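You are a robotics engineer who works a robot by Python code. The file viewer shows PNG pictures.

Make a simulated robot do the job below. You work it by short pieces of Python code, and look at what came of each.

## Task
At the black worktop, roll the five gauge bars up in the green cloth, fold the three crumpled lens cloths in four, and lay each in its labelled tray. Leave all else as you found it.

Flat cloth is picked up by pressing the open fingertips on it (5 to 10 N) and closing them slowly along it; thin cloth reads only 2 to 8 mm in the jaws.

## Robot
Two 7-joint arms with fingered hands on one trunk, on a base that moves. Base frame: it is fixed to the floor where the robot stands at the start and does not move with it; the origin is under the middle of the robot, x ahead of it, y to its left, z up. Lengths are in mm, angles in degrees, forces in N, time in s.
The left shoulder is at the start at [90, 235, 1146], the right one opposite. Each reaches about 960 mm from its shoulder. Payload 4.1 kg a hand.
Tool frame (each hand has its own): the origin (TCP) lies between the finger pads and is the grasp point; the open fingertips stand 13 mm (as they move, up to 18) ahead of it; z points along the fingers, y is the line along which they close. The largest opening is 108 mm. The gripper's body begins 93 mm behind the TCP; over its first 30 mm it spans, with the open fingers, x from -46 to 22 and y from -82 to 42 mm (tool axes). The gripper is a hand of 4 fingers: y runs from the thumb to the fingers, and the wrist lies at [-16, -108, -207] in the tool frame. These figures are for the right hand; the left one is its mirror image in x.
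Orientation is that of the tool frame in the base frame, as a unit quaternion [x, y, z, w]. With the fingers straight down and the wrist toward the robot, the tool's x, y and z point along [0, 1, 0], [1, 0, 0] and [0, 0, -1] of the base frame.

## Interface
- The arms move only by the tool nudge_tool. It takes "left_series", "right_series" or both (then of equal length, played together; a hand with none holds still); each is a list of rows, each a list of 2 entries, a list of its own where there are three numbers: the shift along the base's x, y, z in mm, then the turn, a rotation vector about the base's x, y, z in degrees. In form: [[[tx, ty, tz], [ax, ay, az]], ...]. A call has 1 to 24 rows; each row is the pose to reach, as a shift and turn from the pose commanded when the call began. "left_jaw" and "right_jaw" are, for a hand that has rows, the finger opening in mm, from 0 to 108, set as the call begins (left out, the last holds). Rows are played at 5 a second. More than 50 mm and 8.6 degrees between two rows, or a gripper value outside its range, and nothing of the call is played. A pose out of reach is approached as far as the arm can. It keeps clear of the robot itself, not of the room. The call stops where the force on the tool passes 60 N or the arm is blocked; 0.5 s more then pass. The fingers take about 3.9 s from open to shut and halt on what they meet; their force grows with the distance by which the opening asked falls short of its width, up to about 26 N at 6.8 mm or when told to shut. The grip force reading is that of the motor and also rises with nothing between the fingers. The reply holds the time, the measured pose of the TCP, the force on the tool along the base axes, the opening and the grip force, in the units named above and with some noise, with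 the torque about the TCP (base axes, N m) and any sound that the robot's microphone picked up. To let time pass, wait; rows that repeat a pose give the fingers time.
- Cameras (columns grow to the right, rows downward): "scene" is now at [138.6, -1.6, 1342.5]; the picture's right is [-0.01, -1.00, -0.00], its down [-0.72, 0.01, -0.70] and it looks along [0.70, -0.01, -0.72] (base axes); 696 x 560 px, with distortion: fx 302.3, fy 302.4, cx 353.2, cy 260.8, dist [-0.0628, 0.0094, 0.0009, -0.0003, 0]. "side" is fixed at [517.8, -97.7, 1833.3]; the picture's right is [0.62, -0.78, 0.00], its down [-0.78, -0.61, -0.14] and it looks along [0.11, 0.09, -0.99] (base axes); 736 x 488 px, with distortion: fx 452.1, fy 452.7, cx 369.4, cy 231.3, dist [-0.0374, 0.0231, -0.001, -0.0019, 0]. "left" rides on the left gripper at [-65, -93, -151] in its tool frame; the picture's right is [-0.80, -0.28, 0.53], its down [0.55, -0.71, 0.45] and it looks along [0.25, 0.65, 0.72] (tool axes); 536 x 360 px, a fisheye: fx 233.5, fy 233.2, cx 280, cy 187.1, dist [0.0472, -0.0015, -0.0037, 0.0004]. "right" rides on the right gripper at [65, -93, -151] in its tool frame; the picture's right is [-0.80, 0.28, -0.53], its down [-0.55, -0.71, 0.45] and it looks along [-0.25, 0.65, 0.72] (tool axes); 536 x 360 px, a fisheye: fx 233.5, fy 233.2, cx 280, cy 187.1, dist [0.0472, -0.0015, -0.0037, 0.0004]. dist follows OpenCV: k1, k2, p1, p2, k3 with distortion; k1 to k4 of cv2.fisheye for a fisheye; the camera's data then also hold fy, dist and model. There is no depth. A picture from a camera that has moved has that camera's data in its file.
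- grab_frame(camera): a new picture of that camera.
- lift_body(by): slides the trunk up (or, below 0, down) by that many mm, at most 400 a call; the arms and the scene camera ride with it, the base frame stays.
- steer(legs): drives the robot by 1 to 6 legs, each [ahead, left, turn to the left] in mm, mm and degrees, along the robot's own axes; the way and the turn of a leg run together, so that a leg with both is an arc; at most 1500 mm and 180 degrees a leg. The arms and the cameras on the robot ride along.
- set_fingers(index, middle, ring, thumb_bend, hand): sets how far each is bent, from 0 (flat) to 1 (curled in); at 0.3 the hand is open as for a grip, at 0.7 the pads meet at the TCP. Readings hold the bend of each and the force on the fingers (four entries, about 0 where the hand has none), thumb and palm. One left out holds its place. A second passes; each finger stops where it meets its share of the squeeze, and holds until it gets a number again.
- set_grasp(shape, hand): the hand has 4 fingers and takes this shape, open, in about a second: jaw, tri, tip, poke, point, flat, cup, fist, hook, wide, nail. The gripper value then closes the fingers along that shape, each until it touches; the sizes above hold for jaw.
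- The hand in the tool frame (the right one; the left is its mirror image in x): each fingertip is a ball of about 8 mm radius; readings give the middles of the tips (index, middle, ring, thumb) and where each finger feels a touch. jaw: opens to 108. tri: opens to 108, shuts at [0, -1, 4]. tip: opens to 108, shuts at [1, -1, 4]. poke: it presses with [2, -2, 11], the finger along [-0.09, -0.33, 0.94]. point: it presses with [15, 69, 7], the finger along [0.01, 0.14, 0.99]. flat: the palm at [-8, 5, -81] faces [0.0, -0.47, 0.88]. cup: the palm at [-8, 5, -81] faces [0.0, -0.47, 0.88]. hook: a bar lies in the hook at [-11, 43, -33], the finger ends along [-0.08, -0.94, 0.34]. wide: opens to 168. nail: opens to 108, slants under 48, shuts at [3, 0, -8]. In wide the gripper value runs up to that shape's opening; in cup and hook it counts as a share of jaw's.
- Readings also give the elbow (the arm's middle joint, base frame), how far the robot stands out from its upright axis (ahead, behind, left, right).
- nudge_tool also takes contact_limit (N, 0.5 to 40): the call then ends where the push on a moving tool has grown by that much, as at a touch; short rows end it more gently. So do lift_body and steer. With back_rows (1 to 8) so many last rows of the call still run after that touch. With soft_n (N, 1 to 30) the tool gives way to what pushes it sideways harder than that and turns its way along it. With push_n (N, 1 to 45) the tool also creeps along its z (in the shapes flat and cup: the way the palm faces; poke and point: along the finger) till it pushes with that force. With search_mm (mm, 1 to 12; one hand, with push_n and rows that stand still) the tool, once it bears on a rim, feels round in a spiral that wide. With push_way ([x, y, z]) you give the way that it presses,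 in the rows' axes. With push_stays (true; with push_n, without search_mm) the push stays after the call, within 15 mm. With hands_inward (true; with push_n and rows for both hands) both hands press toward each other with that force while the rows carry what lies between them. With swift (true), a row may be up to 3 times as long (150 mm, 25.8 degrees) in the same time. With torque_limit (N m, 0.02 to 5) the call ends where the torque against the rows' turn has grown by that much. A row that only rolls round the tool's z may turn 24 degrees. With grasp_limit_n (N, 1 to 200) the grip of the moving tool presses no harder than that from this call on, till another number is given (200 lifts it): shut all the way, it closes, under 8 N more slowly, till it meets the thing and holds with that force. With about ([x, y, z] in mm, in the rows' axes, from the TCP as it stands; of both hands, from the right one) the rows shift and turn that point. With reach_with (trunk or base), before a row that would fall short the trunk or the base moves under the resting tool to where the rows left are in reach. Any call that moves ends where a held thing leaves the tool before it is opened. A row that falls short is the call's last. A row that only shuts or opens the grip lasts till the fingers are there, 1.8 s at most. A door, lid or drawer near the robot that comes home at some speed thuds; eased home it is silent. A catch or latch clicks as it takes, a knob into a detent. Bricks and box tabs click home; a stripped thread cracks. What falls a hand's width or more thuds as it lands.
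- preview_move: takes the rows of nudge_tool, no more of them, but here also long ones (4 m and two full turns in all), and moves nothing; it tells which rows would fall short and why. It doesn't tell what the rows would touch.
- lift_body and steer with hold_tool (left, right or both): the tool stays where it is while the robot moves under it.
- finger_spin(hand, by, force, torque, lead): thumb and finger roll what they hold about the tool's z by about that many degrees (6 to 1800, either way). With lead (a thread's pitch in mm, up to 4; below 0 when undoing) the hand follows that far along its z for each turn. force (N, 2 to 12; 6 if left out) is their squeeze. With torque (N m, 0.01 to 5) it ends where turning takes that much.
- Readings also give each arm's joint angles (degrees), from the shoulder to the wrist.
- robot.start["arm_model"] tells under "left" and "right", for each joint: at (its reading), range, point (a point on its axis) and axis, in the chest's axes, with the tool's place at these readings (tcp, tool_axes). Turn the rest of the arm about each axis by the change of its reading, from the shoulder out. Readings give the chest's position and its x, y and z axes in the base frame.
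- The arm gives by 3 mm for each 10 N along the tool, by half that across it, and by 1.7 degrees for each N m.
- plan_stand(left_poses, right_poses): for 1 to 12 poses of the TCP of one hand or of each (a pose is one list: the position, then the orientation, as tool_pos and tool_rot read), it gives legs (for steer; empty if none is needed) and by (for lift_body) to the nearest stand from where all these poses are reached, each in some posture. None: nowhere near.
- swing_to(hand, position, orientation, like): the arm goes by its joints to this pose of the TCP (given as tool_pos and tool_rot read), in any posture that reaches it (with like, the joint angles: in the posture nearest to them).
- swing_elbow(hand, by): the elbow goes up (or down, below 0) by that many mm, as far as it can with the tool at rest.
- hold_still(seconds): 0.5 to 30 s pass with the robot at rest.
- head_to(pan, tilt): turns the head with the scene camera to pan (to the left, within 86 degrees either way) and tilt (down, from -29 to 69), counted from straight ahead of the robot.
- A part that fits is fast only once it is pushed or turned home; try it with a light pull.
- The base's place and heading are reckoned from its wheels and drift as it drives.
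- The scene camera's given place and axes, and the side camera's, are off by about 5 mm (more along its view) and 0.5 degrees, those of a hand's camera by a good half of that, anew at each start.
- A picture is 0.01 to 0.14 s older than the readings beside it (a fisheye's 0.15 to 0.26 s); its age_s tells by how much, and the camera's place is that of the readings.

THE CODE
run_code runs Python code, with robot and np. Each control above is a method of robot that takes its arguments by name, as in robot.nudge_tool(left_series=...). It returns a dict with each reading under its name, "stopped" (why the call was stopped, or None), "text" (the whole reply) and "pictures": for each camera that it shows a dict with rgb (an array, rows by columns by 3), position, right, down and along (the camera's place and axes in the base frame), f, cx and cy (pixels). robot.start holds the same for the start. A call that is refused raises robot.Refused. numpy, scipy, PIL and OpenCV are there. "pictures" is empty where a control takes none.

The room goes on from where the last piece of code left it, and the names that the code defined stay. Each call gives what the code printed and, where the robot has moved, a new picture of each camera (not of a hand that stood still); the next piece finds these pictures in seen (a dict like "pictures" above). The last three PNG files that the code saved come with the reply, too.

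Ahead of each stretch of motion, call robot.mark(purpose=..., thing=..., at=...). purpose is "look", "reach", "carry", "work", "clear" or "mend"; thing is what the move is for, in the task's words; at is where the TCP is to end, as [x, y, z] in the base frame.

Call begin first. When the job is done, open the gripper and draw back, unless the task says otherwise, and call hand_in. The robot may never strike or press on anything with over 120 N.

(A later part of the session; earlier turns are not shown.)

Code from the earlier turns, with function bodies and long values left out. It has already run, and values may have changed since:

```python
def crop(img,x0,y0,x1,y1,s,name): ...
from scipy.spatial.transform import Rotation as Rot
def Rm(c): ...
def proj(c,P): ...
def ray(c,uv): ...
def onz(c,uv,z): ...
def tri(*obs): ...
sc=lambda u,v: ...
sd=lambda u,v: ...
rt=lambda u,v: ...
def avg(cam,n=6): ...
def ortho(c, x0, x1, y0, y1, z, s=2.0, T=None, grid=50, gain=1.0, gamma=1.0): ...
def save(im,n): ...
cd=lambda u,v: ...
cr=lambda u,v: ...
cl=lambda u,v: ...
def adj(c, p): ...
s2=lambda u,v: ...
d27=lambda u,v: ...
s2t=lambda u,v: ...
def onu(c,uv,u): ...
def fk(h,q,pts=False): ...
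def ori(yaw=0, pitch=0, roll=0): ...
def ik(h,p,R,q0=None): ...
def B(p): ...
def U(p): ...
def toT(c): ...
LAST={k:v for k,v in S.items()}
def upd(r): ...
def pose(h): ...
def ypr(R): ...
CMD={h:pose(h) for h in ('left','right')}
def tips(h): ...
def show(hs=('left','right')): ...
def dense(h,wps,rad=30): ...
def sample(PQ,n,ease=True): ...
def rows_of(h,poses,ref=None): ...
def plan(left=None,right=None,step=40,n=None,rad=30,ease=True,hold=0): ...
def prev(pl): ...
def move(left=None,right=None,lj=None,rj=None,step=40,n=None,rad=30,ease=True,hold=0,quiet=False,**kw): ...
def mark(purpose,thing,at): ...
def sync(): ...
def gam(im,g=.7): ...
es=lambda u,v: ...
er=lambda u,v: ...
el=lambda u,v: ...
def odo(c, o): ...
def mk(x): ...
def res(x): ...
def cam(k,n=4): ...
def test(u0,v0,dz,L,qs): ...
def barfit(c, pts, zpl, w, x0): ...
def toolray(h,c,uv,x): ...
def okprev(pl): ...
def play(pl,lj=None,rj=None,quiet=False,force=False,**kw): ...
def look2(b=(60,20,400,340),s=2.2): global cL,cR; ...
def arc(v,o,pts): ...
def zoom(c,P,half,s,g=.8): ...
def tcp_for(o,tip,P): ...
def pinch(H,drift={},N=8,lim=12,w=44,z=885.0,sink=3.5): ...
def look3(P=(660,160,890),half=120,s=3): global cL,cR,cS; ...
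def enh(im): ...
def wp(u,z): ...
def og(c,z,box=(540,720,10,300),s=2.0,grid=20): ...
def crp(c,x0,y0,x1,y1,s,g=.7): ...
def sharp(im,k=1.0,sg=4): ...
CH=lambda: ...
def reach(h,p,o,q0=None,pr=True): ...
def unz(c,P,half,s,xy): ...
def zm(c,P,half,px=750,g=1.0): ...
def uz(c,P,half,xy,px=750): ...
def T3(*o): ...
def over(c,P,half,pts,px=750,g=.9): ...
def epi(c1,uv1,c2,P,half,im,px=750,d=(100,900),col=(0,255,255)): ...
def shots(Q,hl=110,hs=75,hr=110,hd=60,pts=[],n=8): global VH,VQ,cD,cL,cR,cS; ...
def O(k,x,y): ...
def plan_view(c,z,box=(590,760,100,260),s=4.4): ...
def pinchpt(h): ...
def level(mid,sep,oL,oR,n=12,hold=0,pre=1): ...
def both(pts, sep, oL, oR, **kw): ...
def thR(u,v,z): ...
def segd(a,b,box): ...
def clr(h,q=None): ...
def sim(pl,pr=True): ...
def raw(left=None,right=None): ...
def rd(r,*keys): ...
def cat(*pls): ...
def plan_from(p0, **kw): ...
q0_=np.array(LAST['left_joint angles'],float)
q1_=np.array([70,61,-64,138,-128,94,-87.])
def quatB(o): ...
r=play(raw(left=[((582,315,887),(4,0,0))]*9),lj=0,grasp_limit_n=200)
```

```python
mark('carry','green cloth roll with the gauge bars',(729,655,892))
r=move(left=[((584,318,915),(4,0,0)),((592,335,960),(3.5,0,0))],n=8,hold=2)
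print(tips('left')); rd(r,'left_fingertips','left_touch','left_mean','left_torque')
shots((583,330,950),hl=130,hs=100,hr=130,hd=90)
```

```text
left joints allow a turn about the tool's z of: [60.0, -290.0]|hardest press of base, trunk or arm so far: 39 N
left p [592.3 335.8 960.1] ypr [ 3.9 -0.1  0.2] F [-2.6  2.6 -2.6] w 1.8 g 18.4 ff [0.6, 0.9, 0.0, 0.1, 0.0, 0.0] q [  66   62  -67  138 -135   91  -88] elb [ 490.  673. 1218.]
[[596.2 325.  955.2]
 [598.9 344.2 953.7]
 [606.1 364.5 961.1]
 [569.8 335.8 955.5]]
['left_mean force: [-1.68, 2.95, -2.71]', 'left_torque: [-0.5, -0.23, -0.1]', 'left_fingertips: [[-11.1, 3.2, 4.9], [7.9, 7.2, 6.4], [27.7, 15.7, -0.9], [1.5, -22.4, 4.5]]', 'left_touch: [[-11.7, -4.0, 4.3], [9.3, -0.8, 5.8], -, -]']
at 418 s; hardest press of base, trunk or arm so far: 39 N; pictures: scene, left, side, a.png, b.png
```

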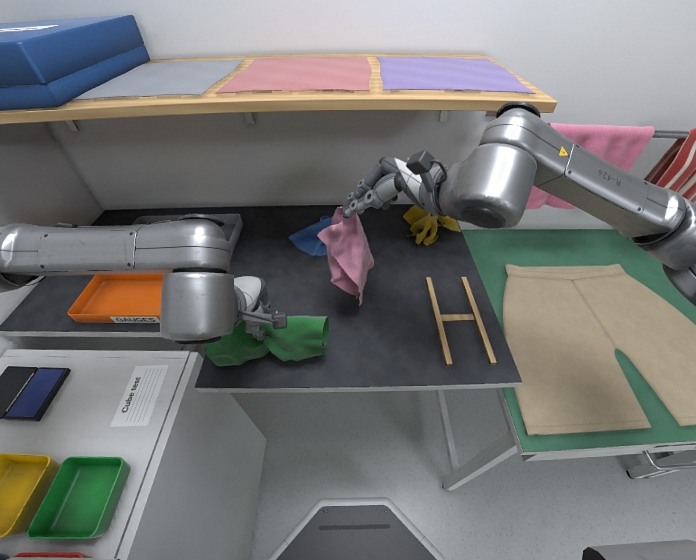

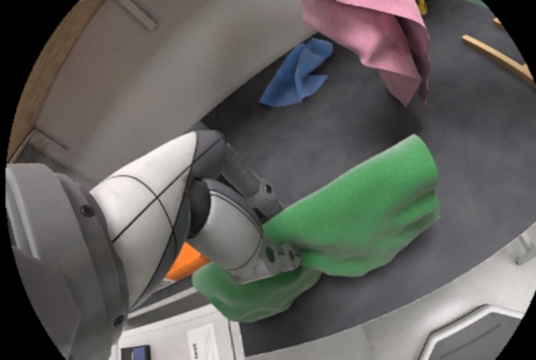

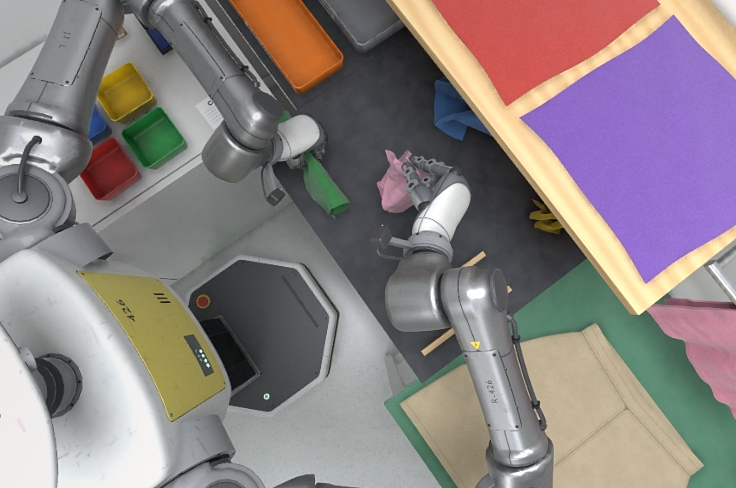

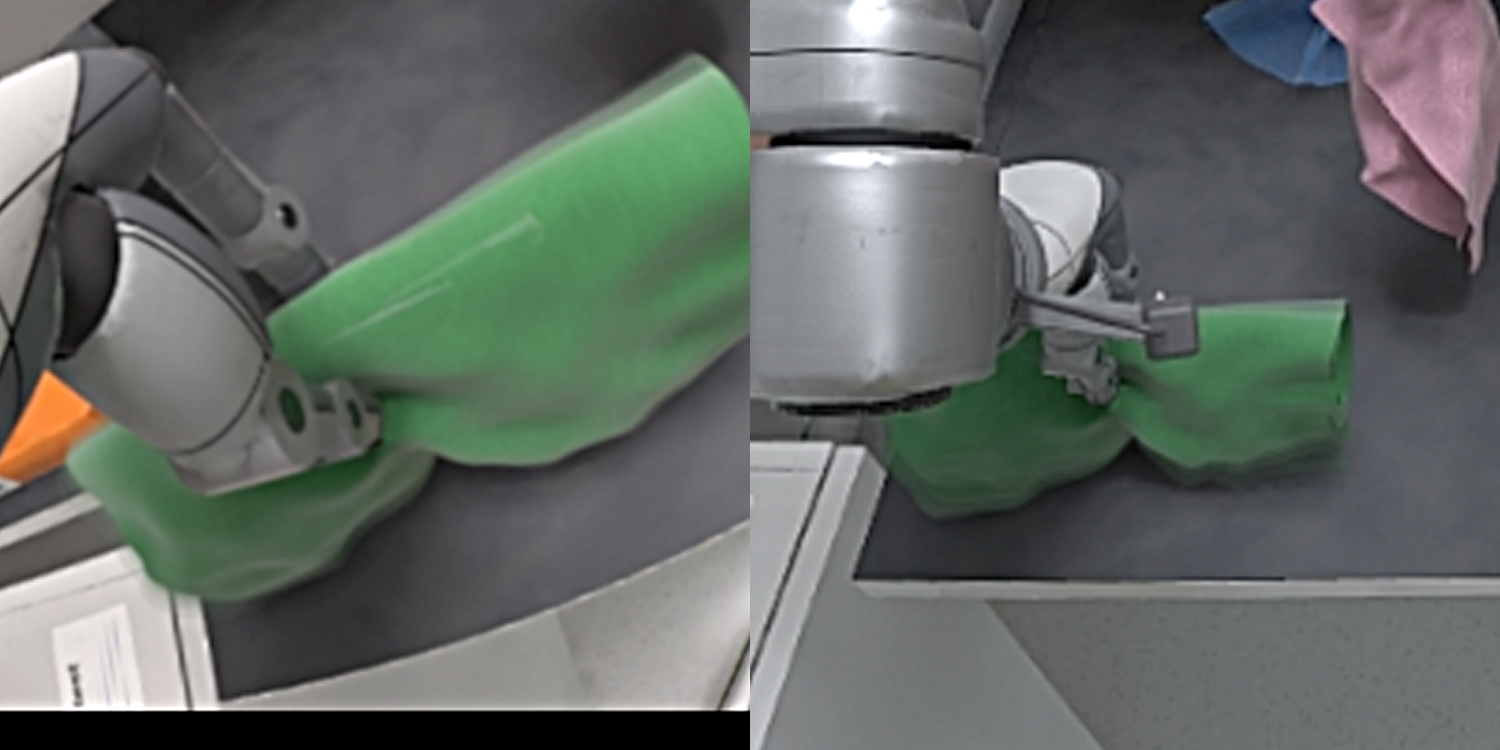

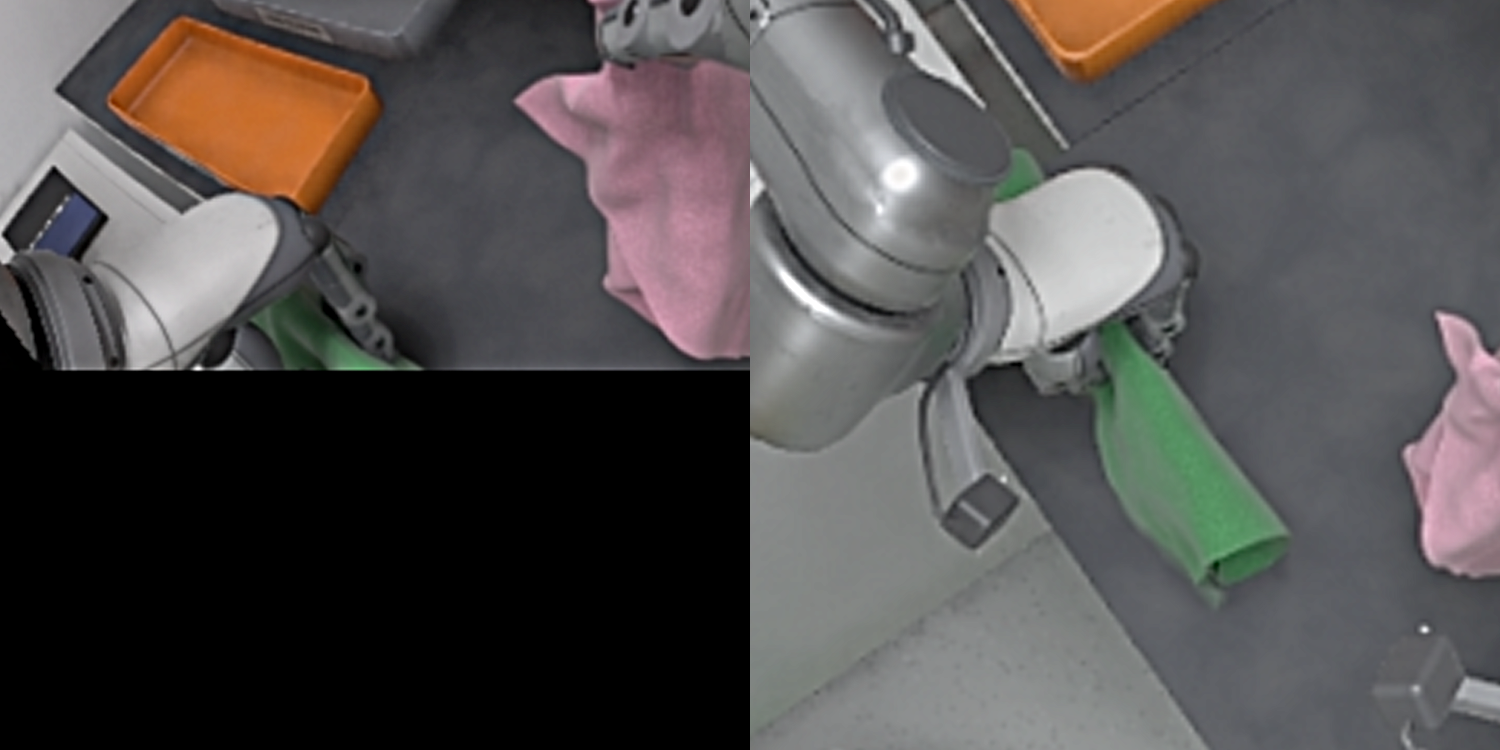

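```python
shots((583,330,935),hl=140,hs=85,hr=130,hd=80,n=4)
c_=robot.grab_frame(camera='left')
print(c_['text'][:900])
```

```text
taken
at 424 s; hardest press of base, trunk or arm so far: 39 N; pictures: a.png, b.png
```

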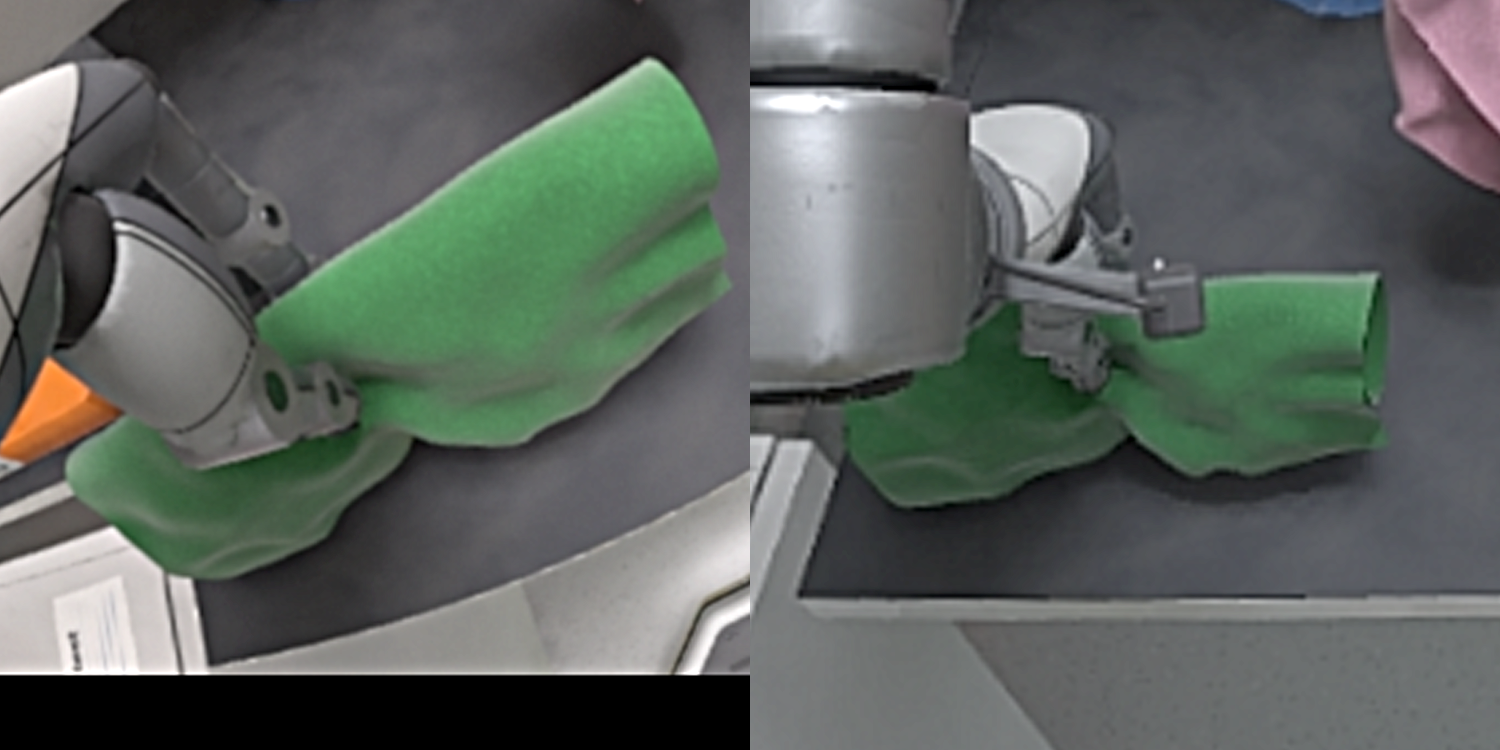

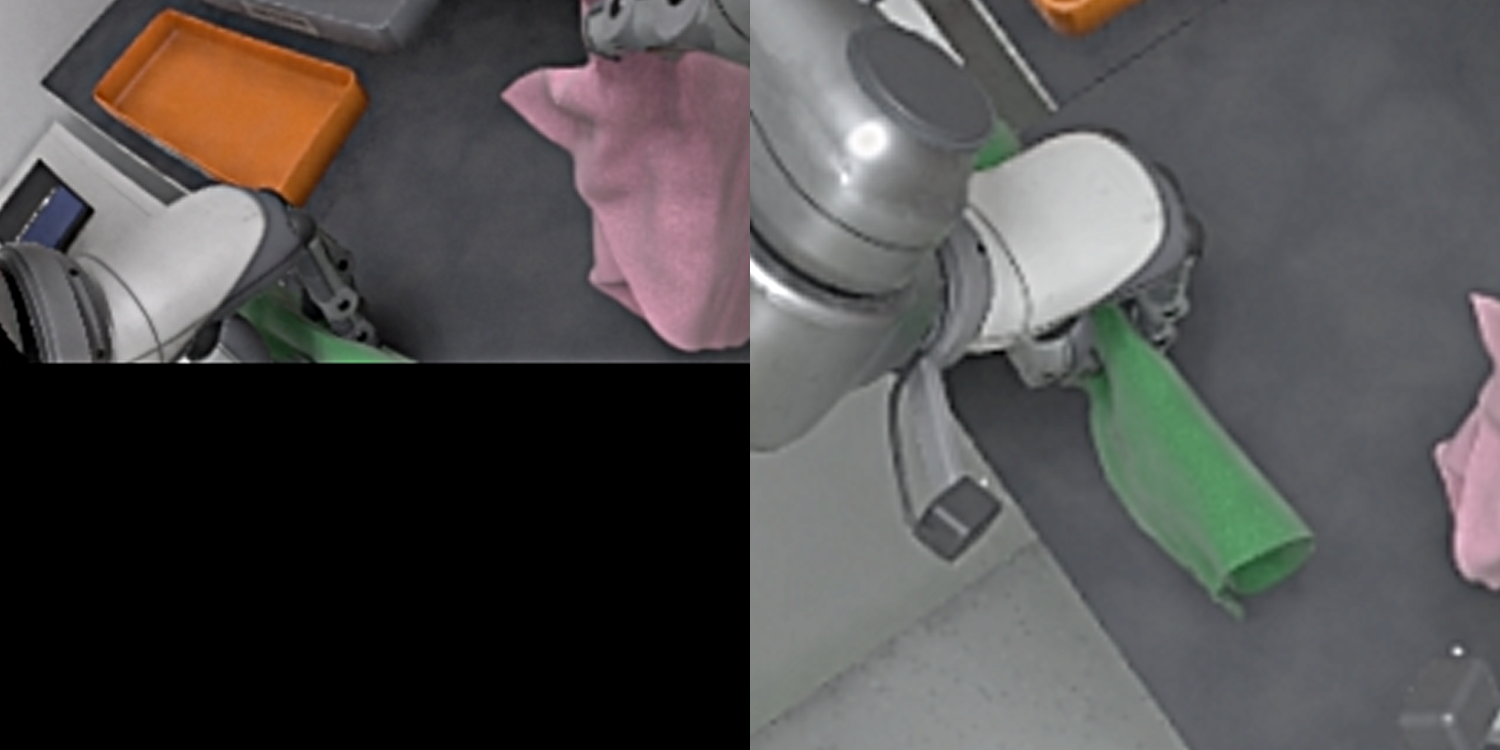

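```python
print('top of right end',T3(O('L',655,58),O('S',1377,274),O('D',1290,532)))
print('tail corner',T3(O('L',731,287),O('S',1385,445),O('D',1242,612)))
print('bottom of oval',T3(O('S',1375,403),O('D',1250,592)))
print('tail low',T3(O('L',520,446),O('S',1200,475)))
print('tail notch',T3(O('L',410,440),O('S',1128,430)))
print('left low',T3(O('L',215,578),O('S',905,505)))
print('left top',onz(*O('L',68,462),965))
shots((592,225,950),hl=55,hs=32,hr=130,hd=30,n=12)
```

```text
[594.7 217.3 991.6] [2.6 0.5 2.7]
top of right end [594.7 217.3 991.6]
[562.5 217.3 909.6] [3.1 0.6 3.4]
tail corner [562.5 217.3 909.6]
[572.5 221.1 927.3] [0.1 0.1]
bottom of oval [572.5 221.1 927.3]
[547.1 297.6 912.5] [1.4 1.4]
tail low [547.1 297.6 912.5]
[558.  325.5 933.2] [0.8 0.8]
tail notch [558.  325.5 933.2]
[538.8 424.6 911.5] [4.5 4.5]
left low [538.8 424.6 911.5]
left top [588.9 447.8 965. ]
at 429 s; hardest press of base, trunk or arm so far: 39 N; pictures: a.png, b.png
```

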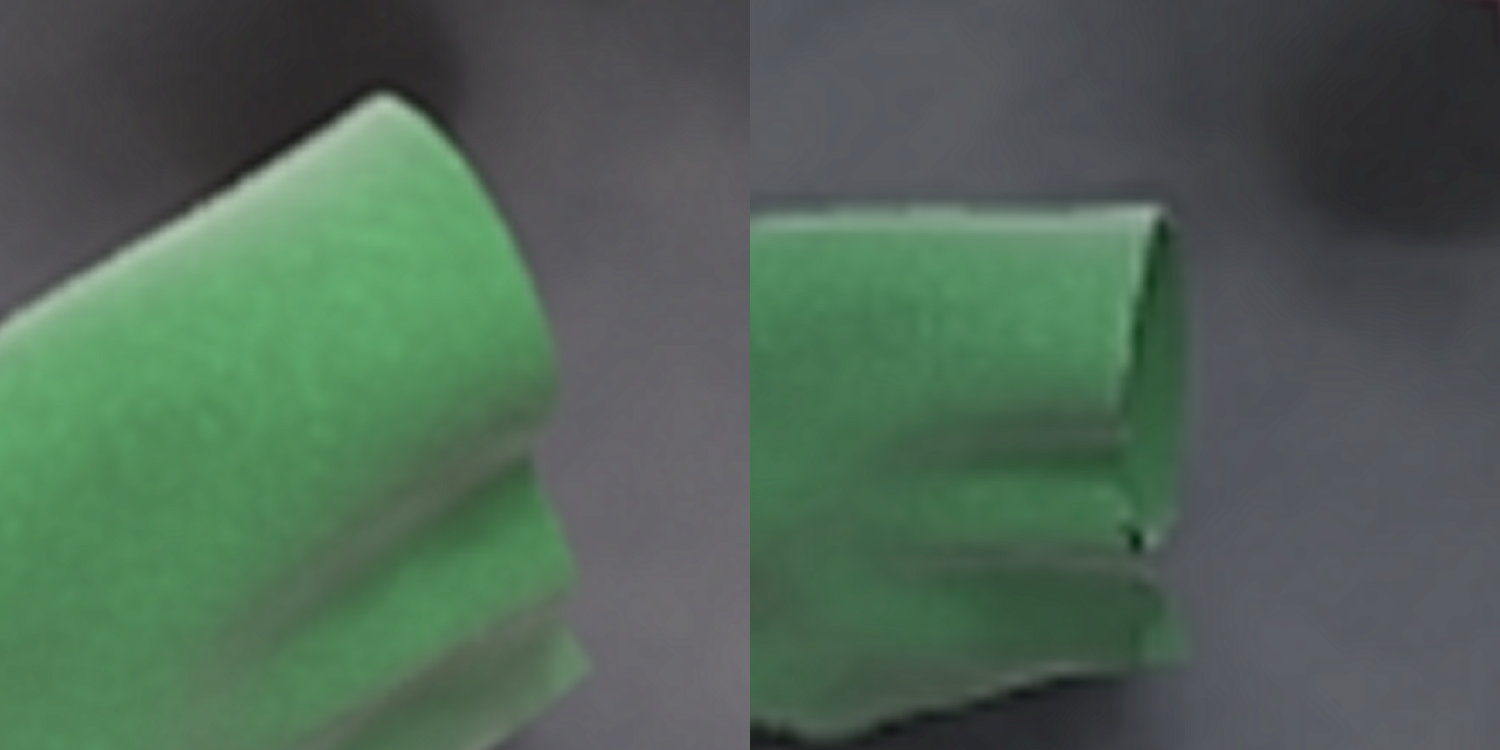

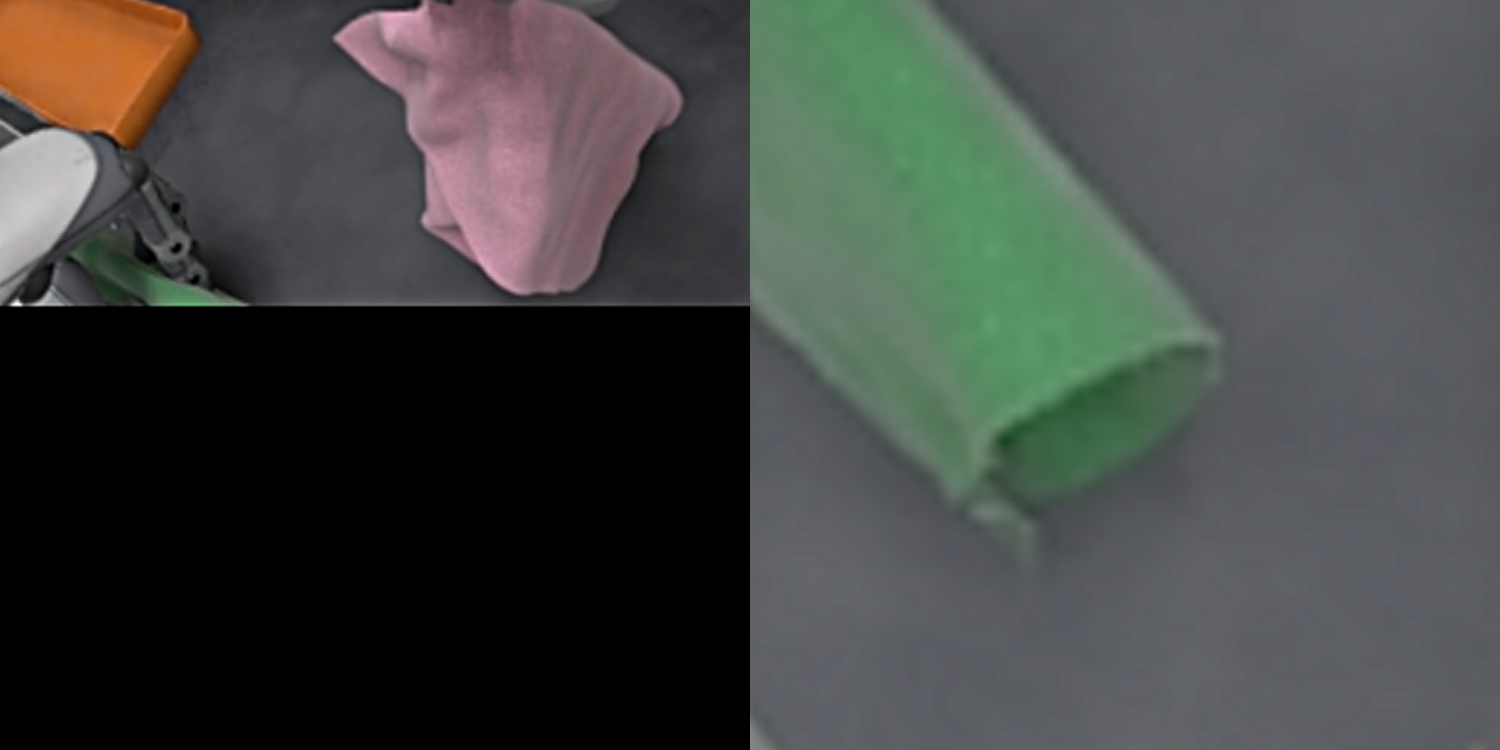

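```python
mark('carry','green cloth roll with the gauge bars',(755,662,940))
pl=plan(left=[((600,350,988),(3,0,0)),((745,650,988),(2,0,0)),((755,662,940),(2,0,0))],n=22,rad=40,hold=1)
sim(pl)
r=play(pl)
print(tips('left')); rd(r,'left_fingertips','left_touch','left_mean','left_torque')
shots((730,660,910),hl=170,hs=90,hr=70,hd=80,n=4)
```

```text
left min shelf clearance of arm axis 167 ik err 0 end q [  53   87  -70   87  -98   35 -158] elbow [ 351.  765. 1268.] lowest elbow 1222
left joints allow a turn about the tool's z of: [0.0, -340.0]|hardest press of base, trunk or arm so far: 39 N
left p [755.8 663.5 939.3] ypr [ 2.4 -0.3  0.4] F [-3.2  1.8 -3.3] w 0.0 g 26.3 ff [0.8, 1.7, 0.0, 0.0, 0.3, 0.1] q [  54   88  -70   88  -99   35 -156] elb [ 346.  766. 1270.]
[[760.3 653.7 934.3]
 [761.3 670.9 932.4]
 [764.2 691.2 940.5]
 [733.4 664.1 934.7]]
['left_torque: [-0.41, -0.37, -0.06]', 'left_fingertips: [[-10.0, 4.1, 5.0], [7.1, 5.8, 7.0], [27.4, 9.5, -1.0], [1.5, -22.4, 4.5]]', 'left_touch: [[-9.2, -2.5, 4.8], [7.9, -1.5, 7.1], -, [-0.1, -14.4, 4.0]]']
at 437 s; hardest press of base, trunk or arm so far: 39 N; pictures: scene, left, side, a.png, b.png
```

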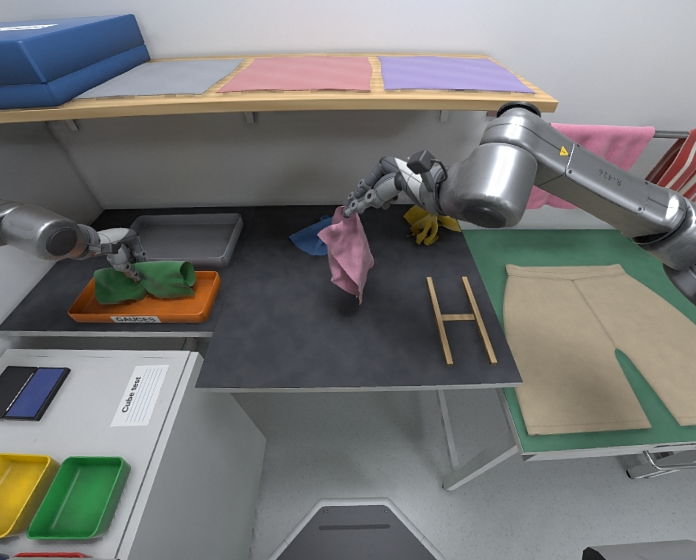

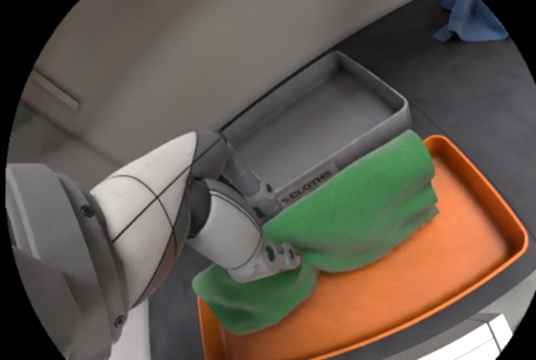

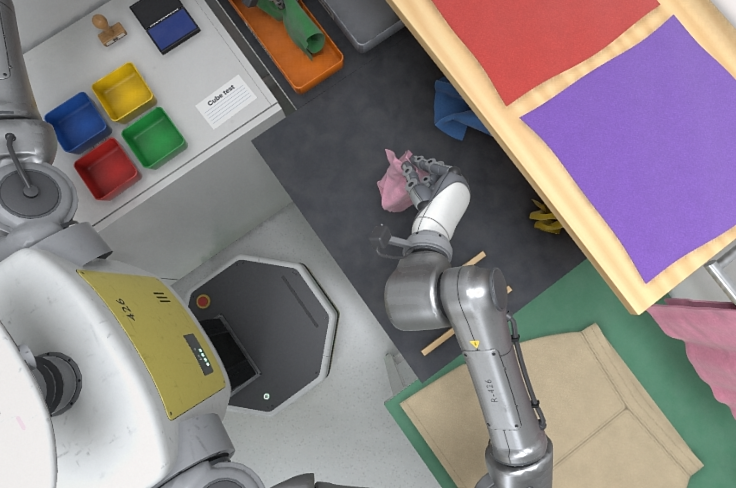

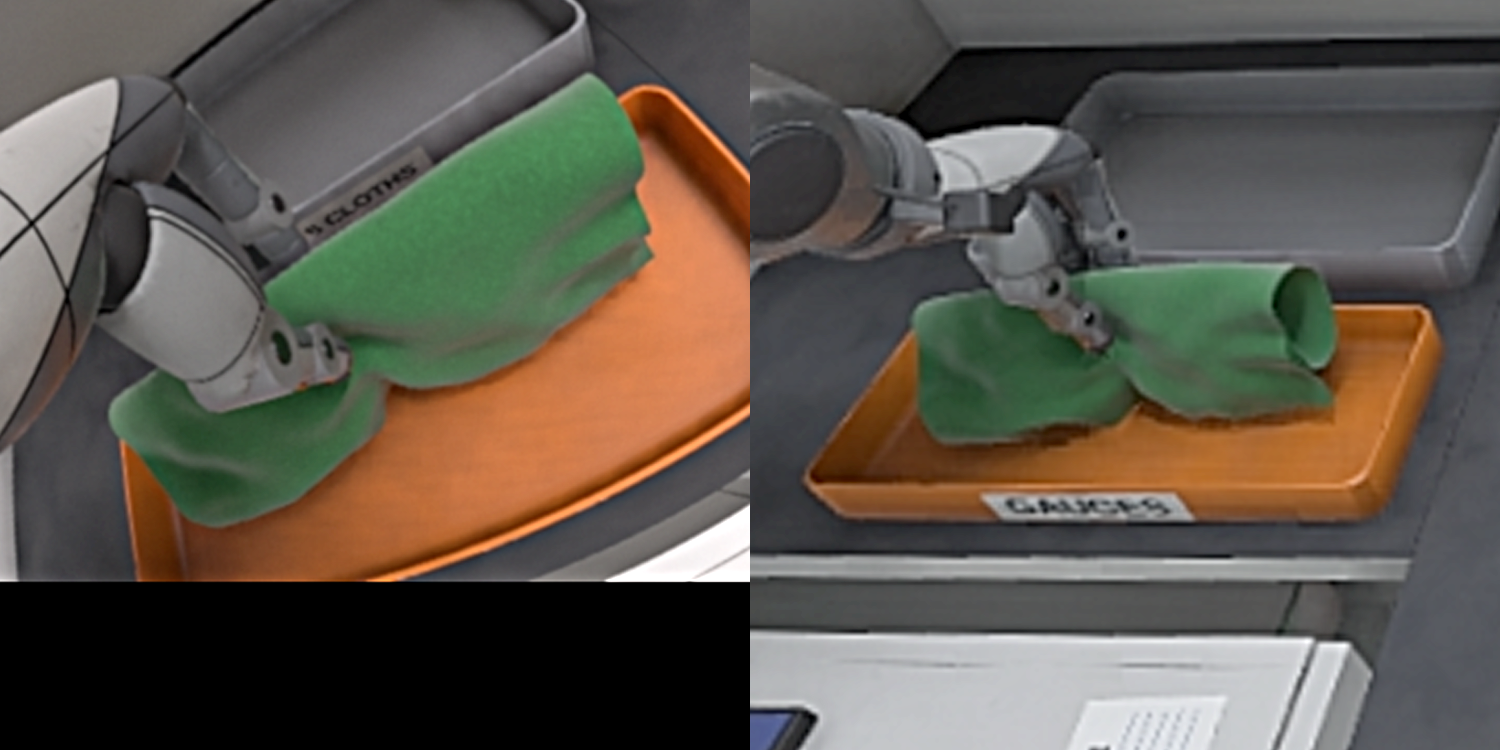

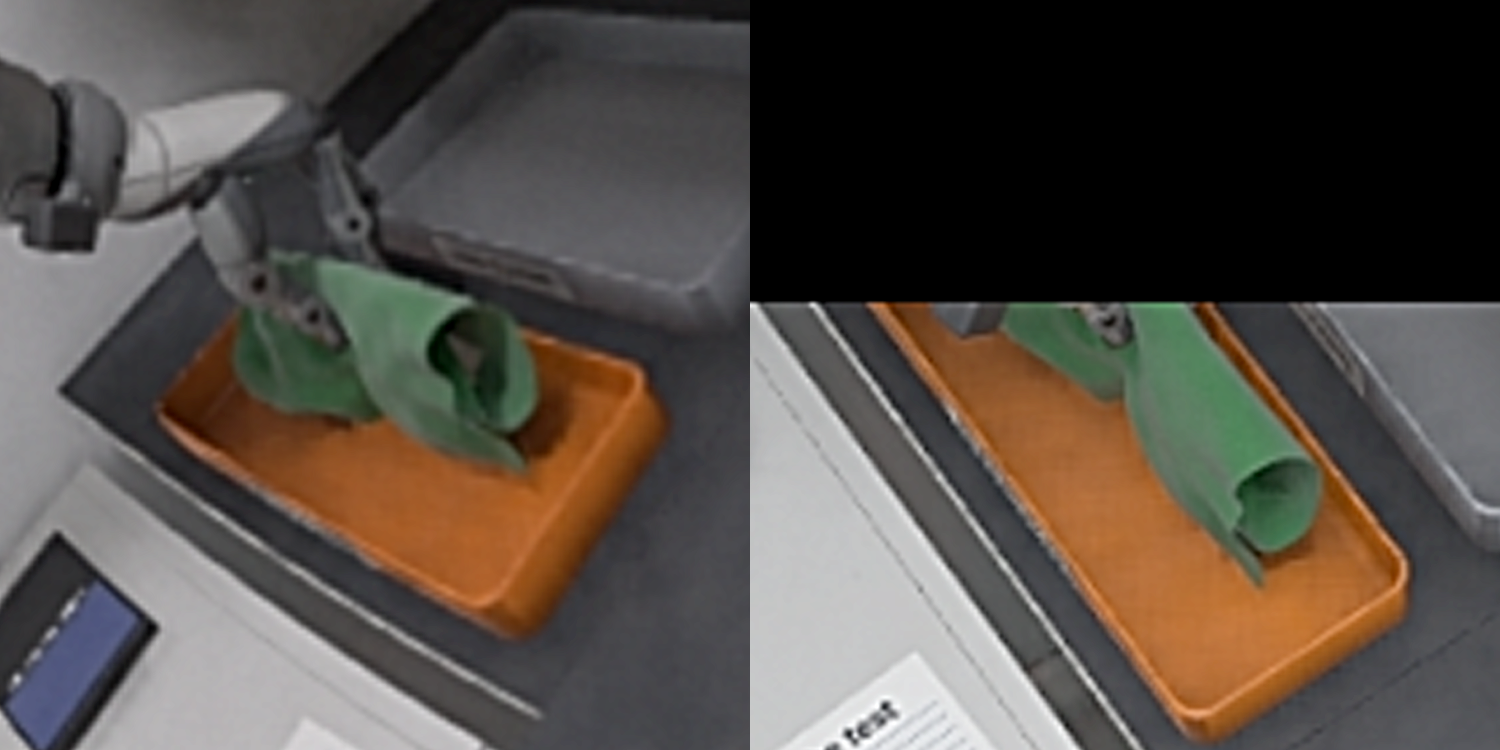

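```python
mark('carry','green cloth roll with the gauge bars',(722,662,905))
pl=plan(left=[((758,662,930),(2,-18,0)),((752,662,919),(2,-18,0)),((735,662,911),(2,-10,0)),((722,662,905),(2,4,0))],n=14,rad=8,hold=1)
sim(pl)
r=play(pl,contact_limit=11)
print(r['stopped']); print(tips('left')); rd(r,'left_fingertips','left_touch','left_mean','left_torque')
shots((720,650,900),hl=170,hs=80,hr=55,hd=70,n=4)
```

```text
left min shelf clearance of arm axis 187 ik err 0 end q [  47   87  -67   89  -99   36 -157] elbow [ 341.  771. 1255.] lowest elbow 1249
STOPPED: stopped in row 10 (left hand): the force on the tool changed by as much as was asked; the commanded pose now lies on the row's line, as far along as the tool got
left joints allow a turn about the tool's z of: [0.0, -360.0]|hardest press of base, trunk or arm so far: 39 N|stopped in row 10 (left hand): the force on the tool changed by as much as was asked; the commanded pose now lies on the row's line, as far along as the tool got
left p [741.5 663.  917.1] ypr [  2.2 -13.    0.6] F [-0.2  2.1 -2. ] w 0.0 g 25.5 ff [1.0, 1.9, 0.0, 0.0, 0.3, 0.0] q [  46   91  -67   98 -130   24 -127] elb [ 318.  774. 1268.]
stopped in row 10 (left hand): the force on the tool changed by as much as was asked; the commanded pose now lies on the row's line, as far along as the tool got
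[[747.  653.3 913. ]
 [747.9 670.1 910.8]
 [749.4 690.7 920.5]
 [720.6 663.8 907.7]]
['left_torque: [-0.17, 0.08, -0.18]', 'left_fingertips: [[-10.0, 4.1, 5.0], [6.8, 5.1, 7.7], [27.4, 9.5, -1.0], [1.5, -22.4, 4.5]]', 'left_touch: [[-9.5, -4.0, 4.6], [7.7, -0.8, 6.8], -, [-0.2, -14.3, 4.6]]']
at 441 s; hardest press of base, trunk or arm so far: 39 N; pictures: scene, left, side, a.png, b.png
```

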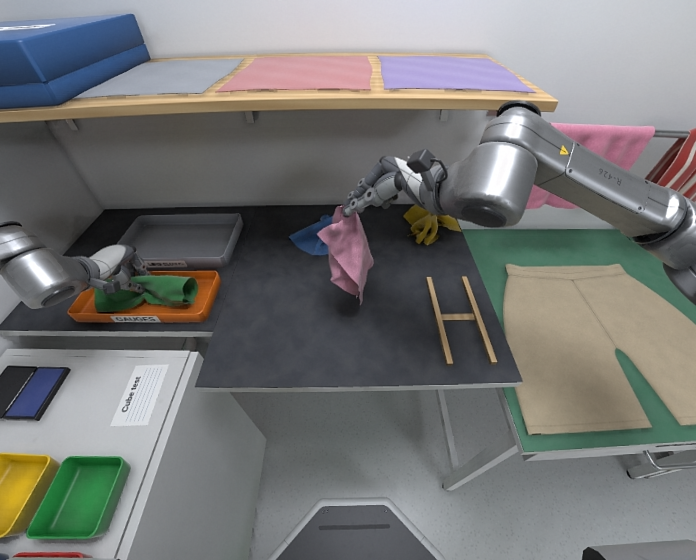

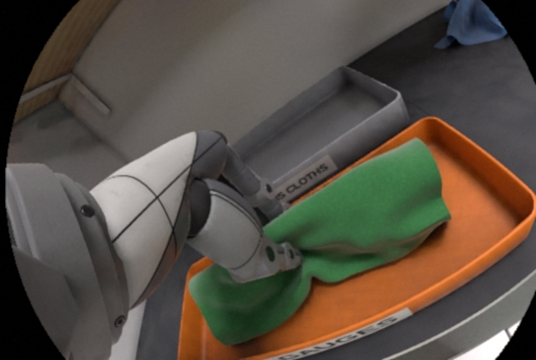

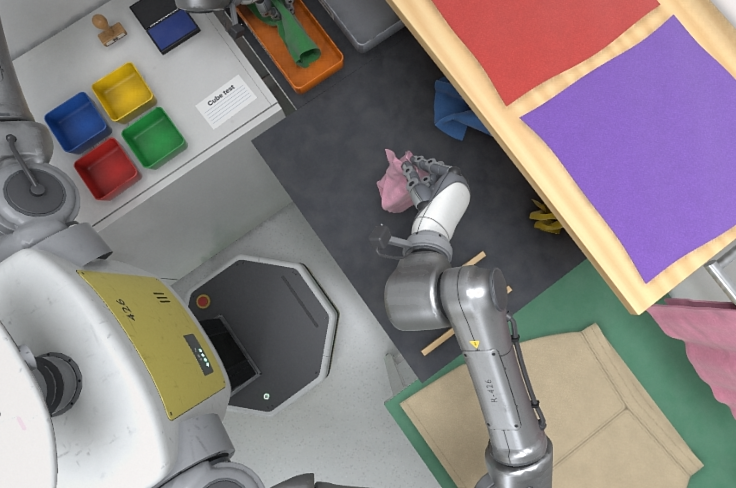

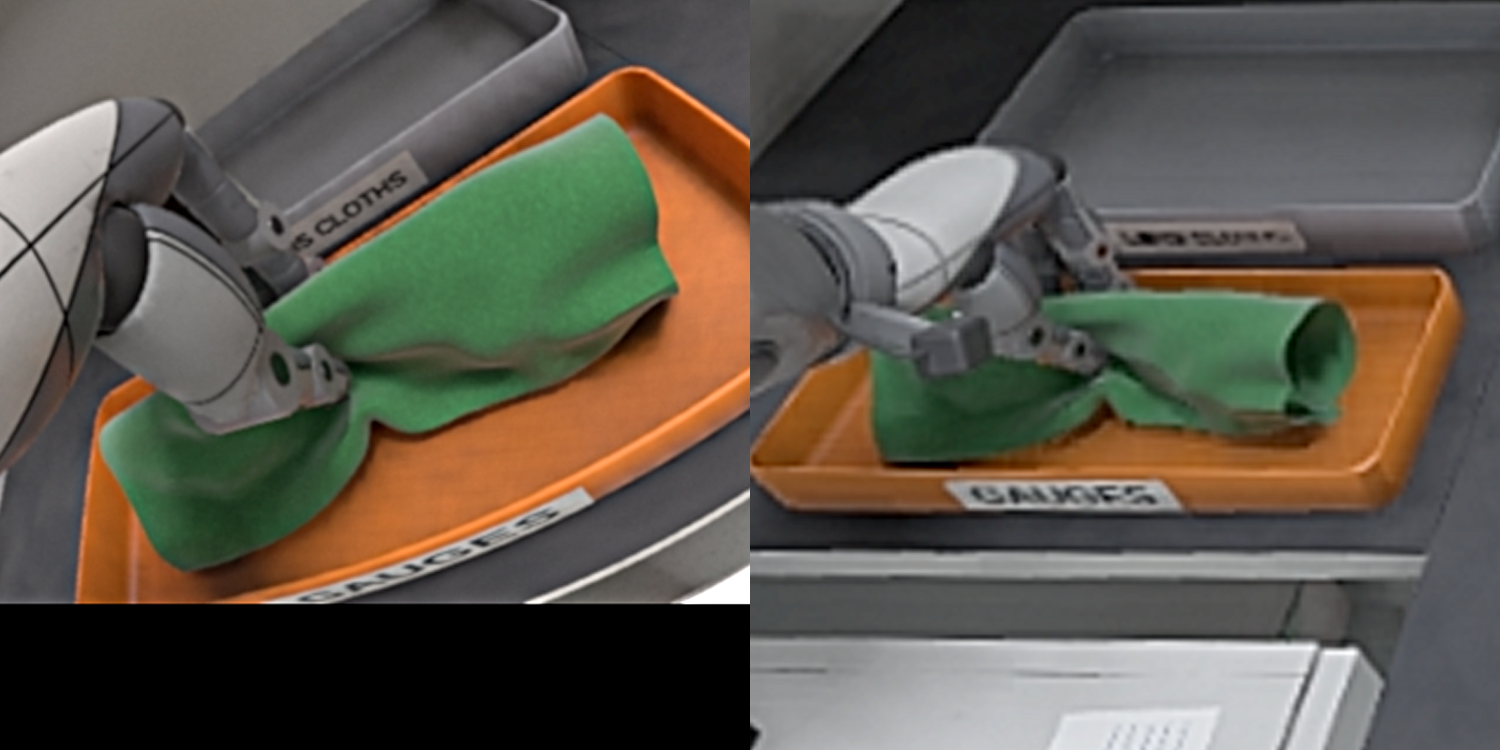

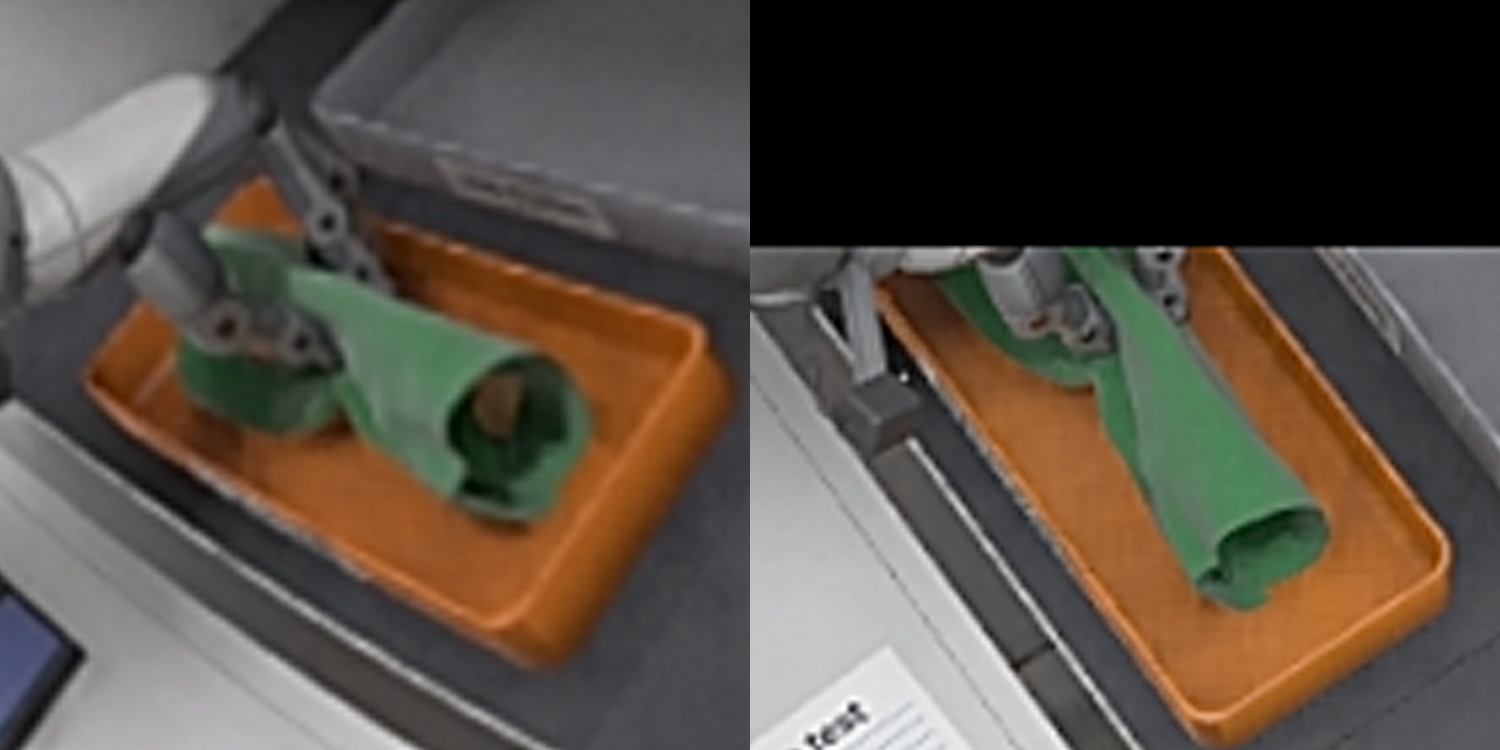

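```python
pl=plan(left=[((724,662,916),(2,2,0))],n=8,hold=1)
r=play(pl,contact_limit=16)
print(r['stopped']); print(tips('left')); rd(r,'left_touch','left_mean','left_torque')
shots((715,650,900),hl=170,hs=80,hr=55,hd=70,n=4)
```

```text
left joints allow a turn about the tool's z of: [0.0, -340.0]|hardest press of base, trunk or arm so far: 39 N
left p [724.5 662.2 916.3] ypr [2.2 1.7 0. ] F [ 0.8  3.1 -0.6] w 0.0 g 25.7 ff [0.9, 1.9, 0.1, 0.0, 0.4, 0.0] q [  54   90  -74   92 -100   33 -154] elb [ 335.  769. 1275.]
None
[[728.8 652.3 911.2]
 [729.1 669.1 908.5]
 [732.9 689.9 917. ]
 [701.9 662.8 912.5]]
['left_torque: [-0.25, 0.16, -0.14]', 'left_touch: [[-8.8, -3.1, 5.1], [7.2, -1.3, 7.4], -, [-0.4, -14.3, 3.9]]']
at 445 s; hardest press of base, trunk or arm so far: 39 N; pictures: scene, left, side, a.png, b.png
```

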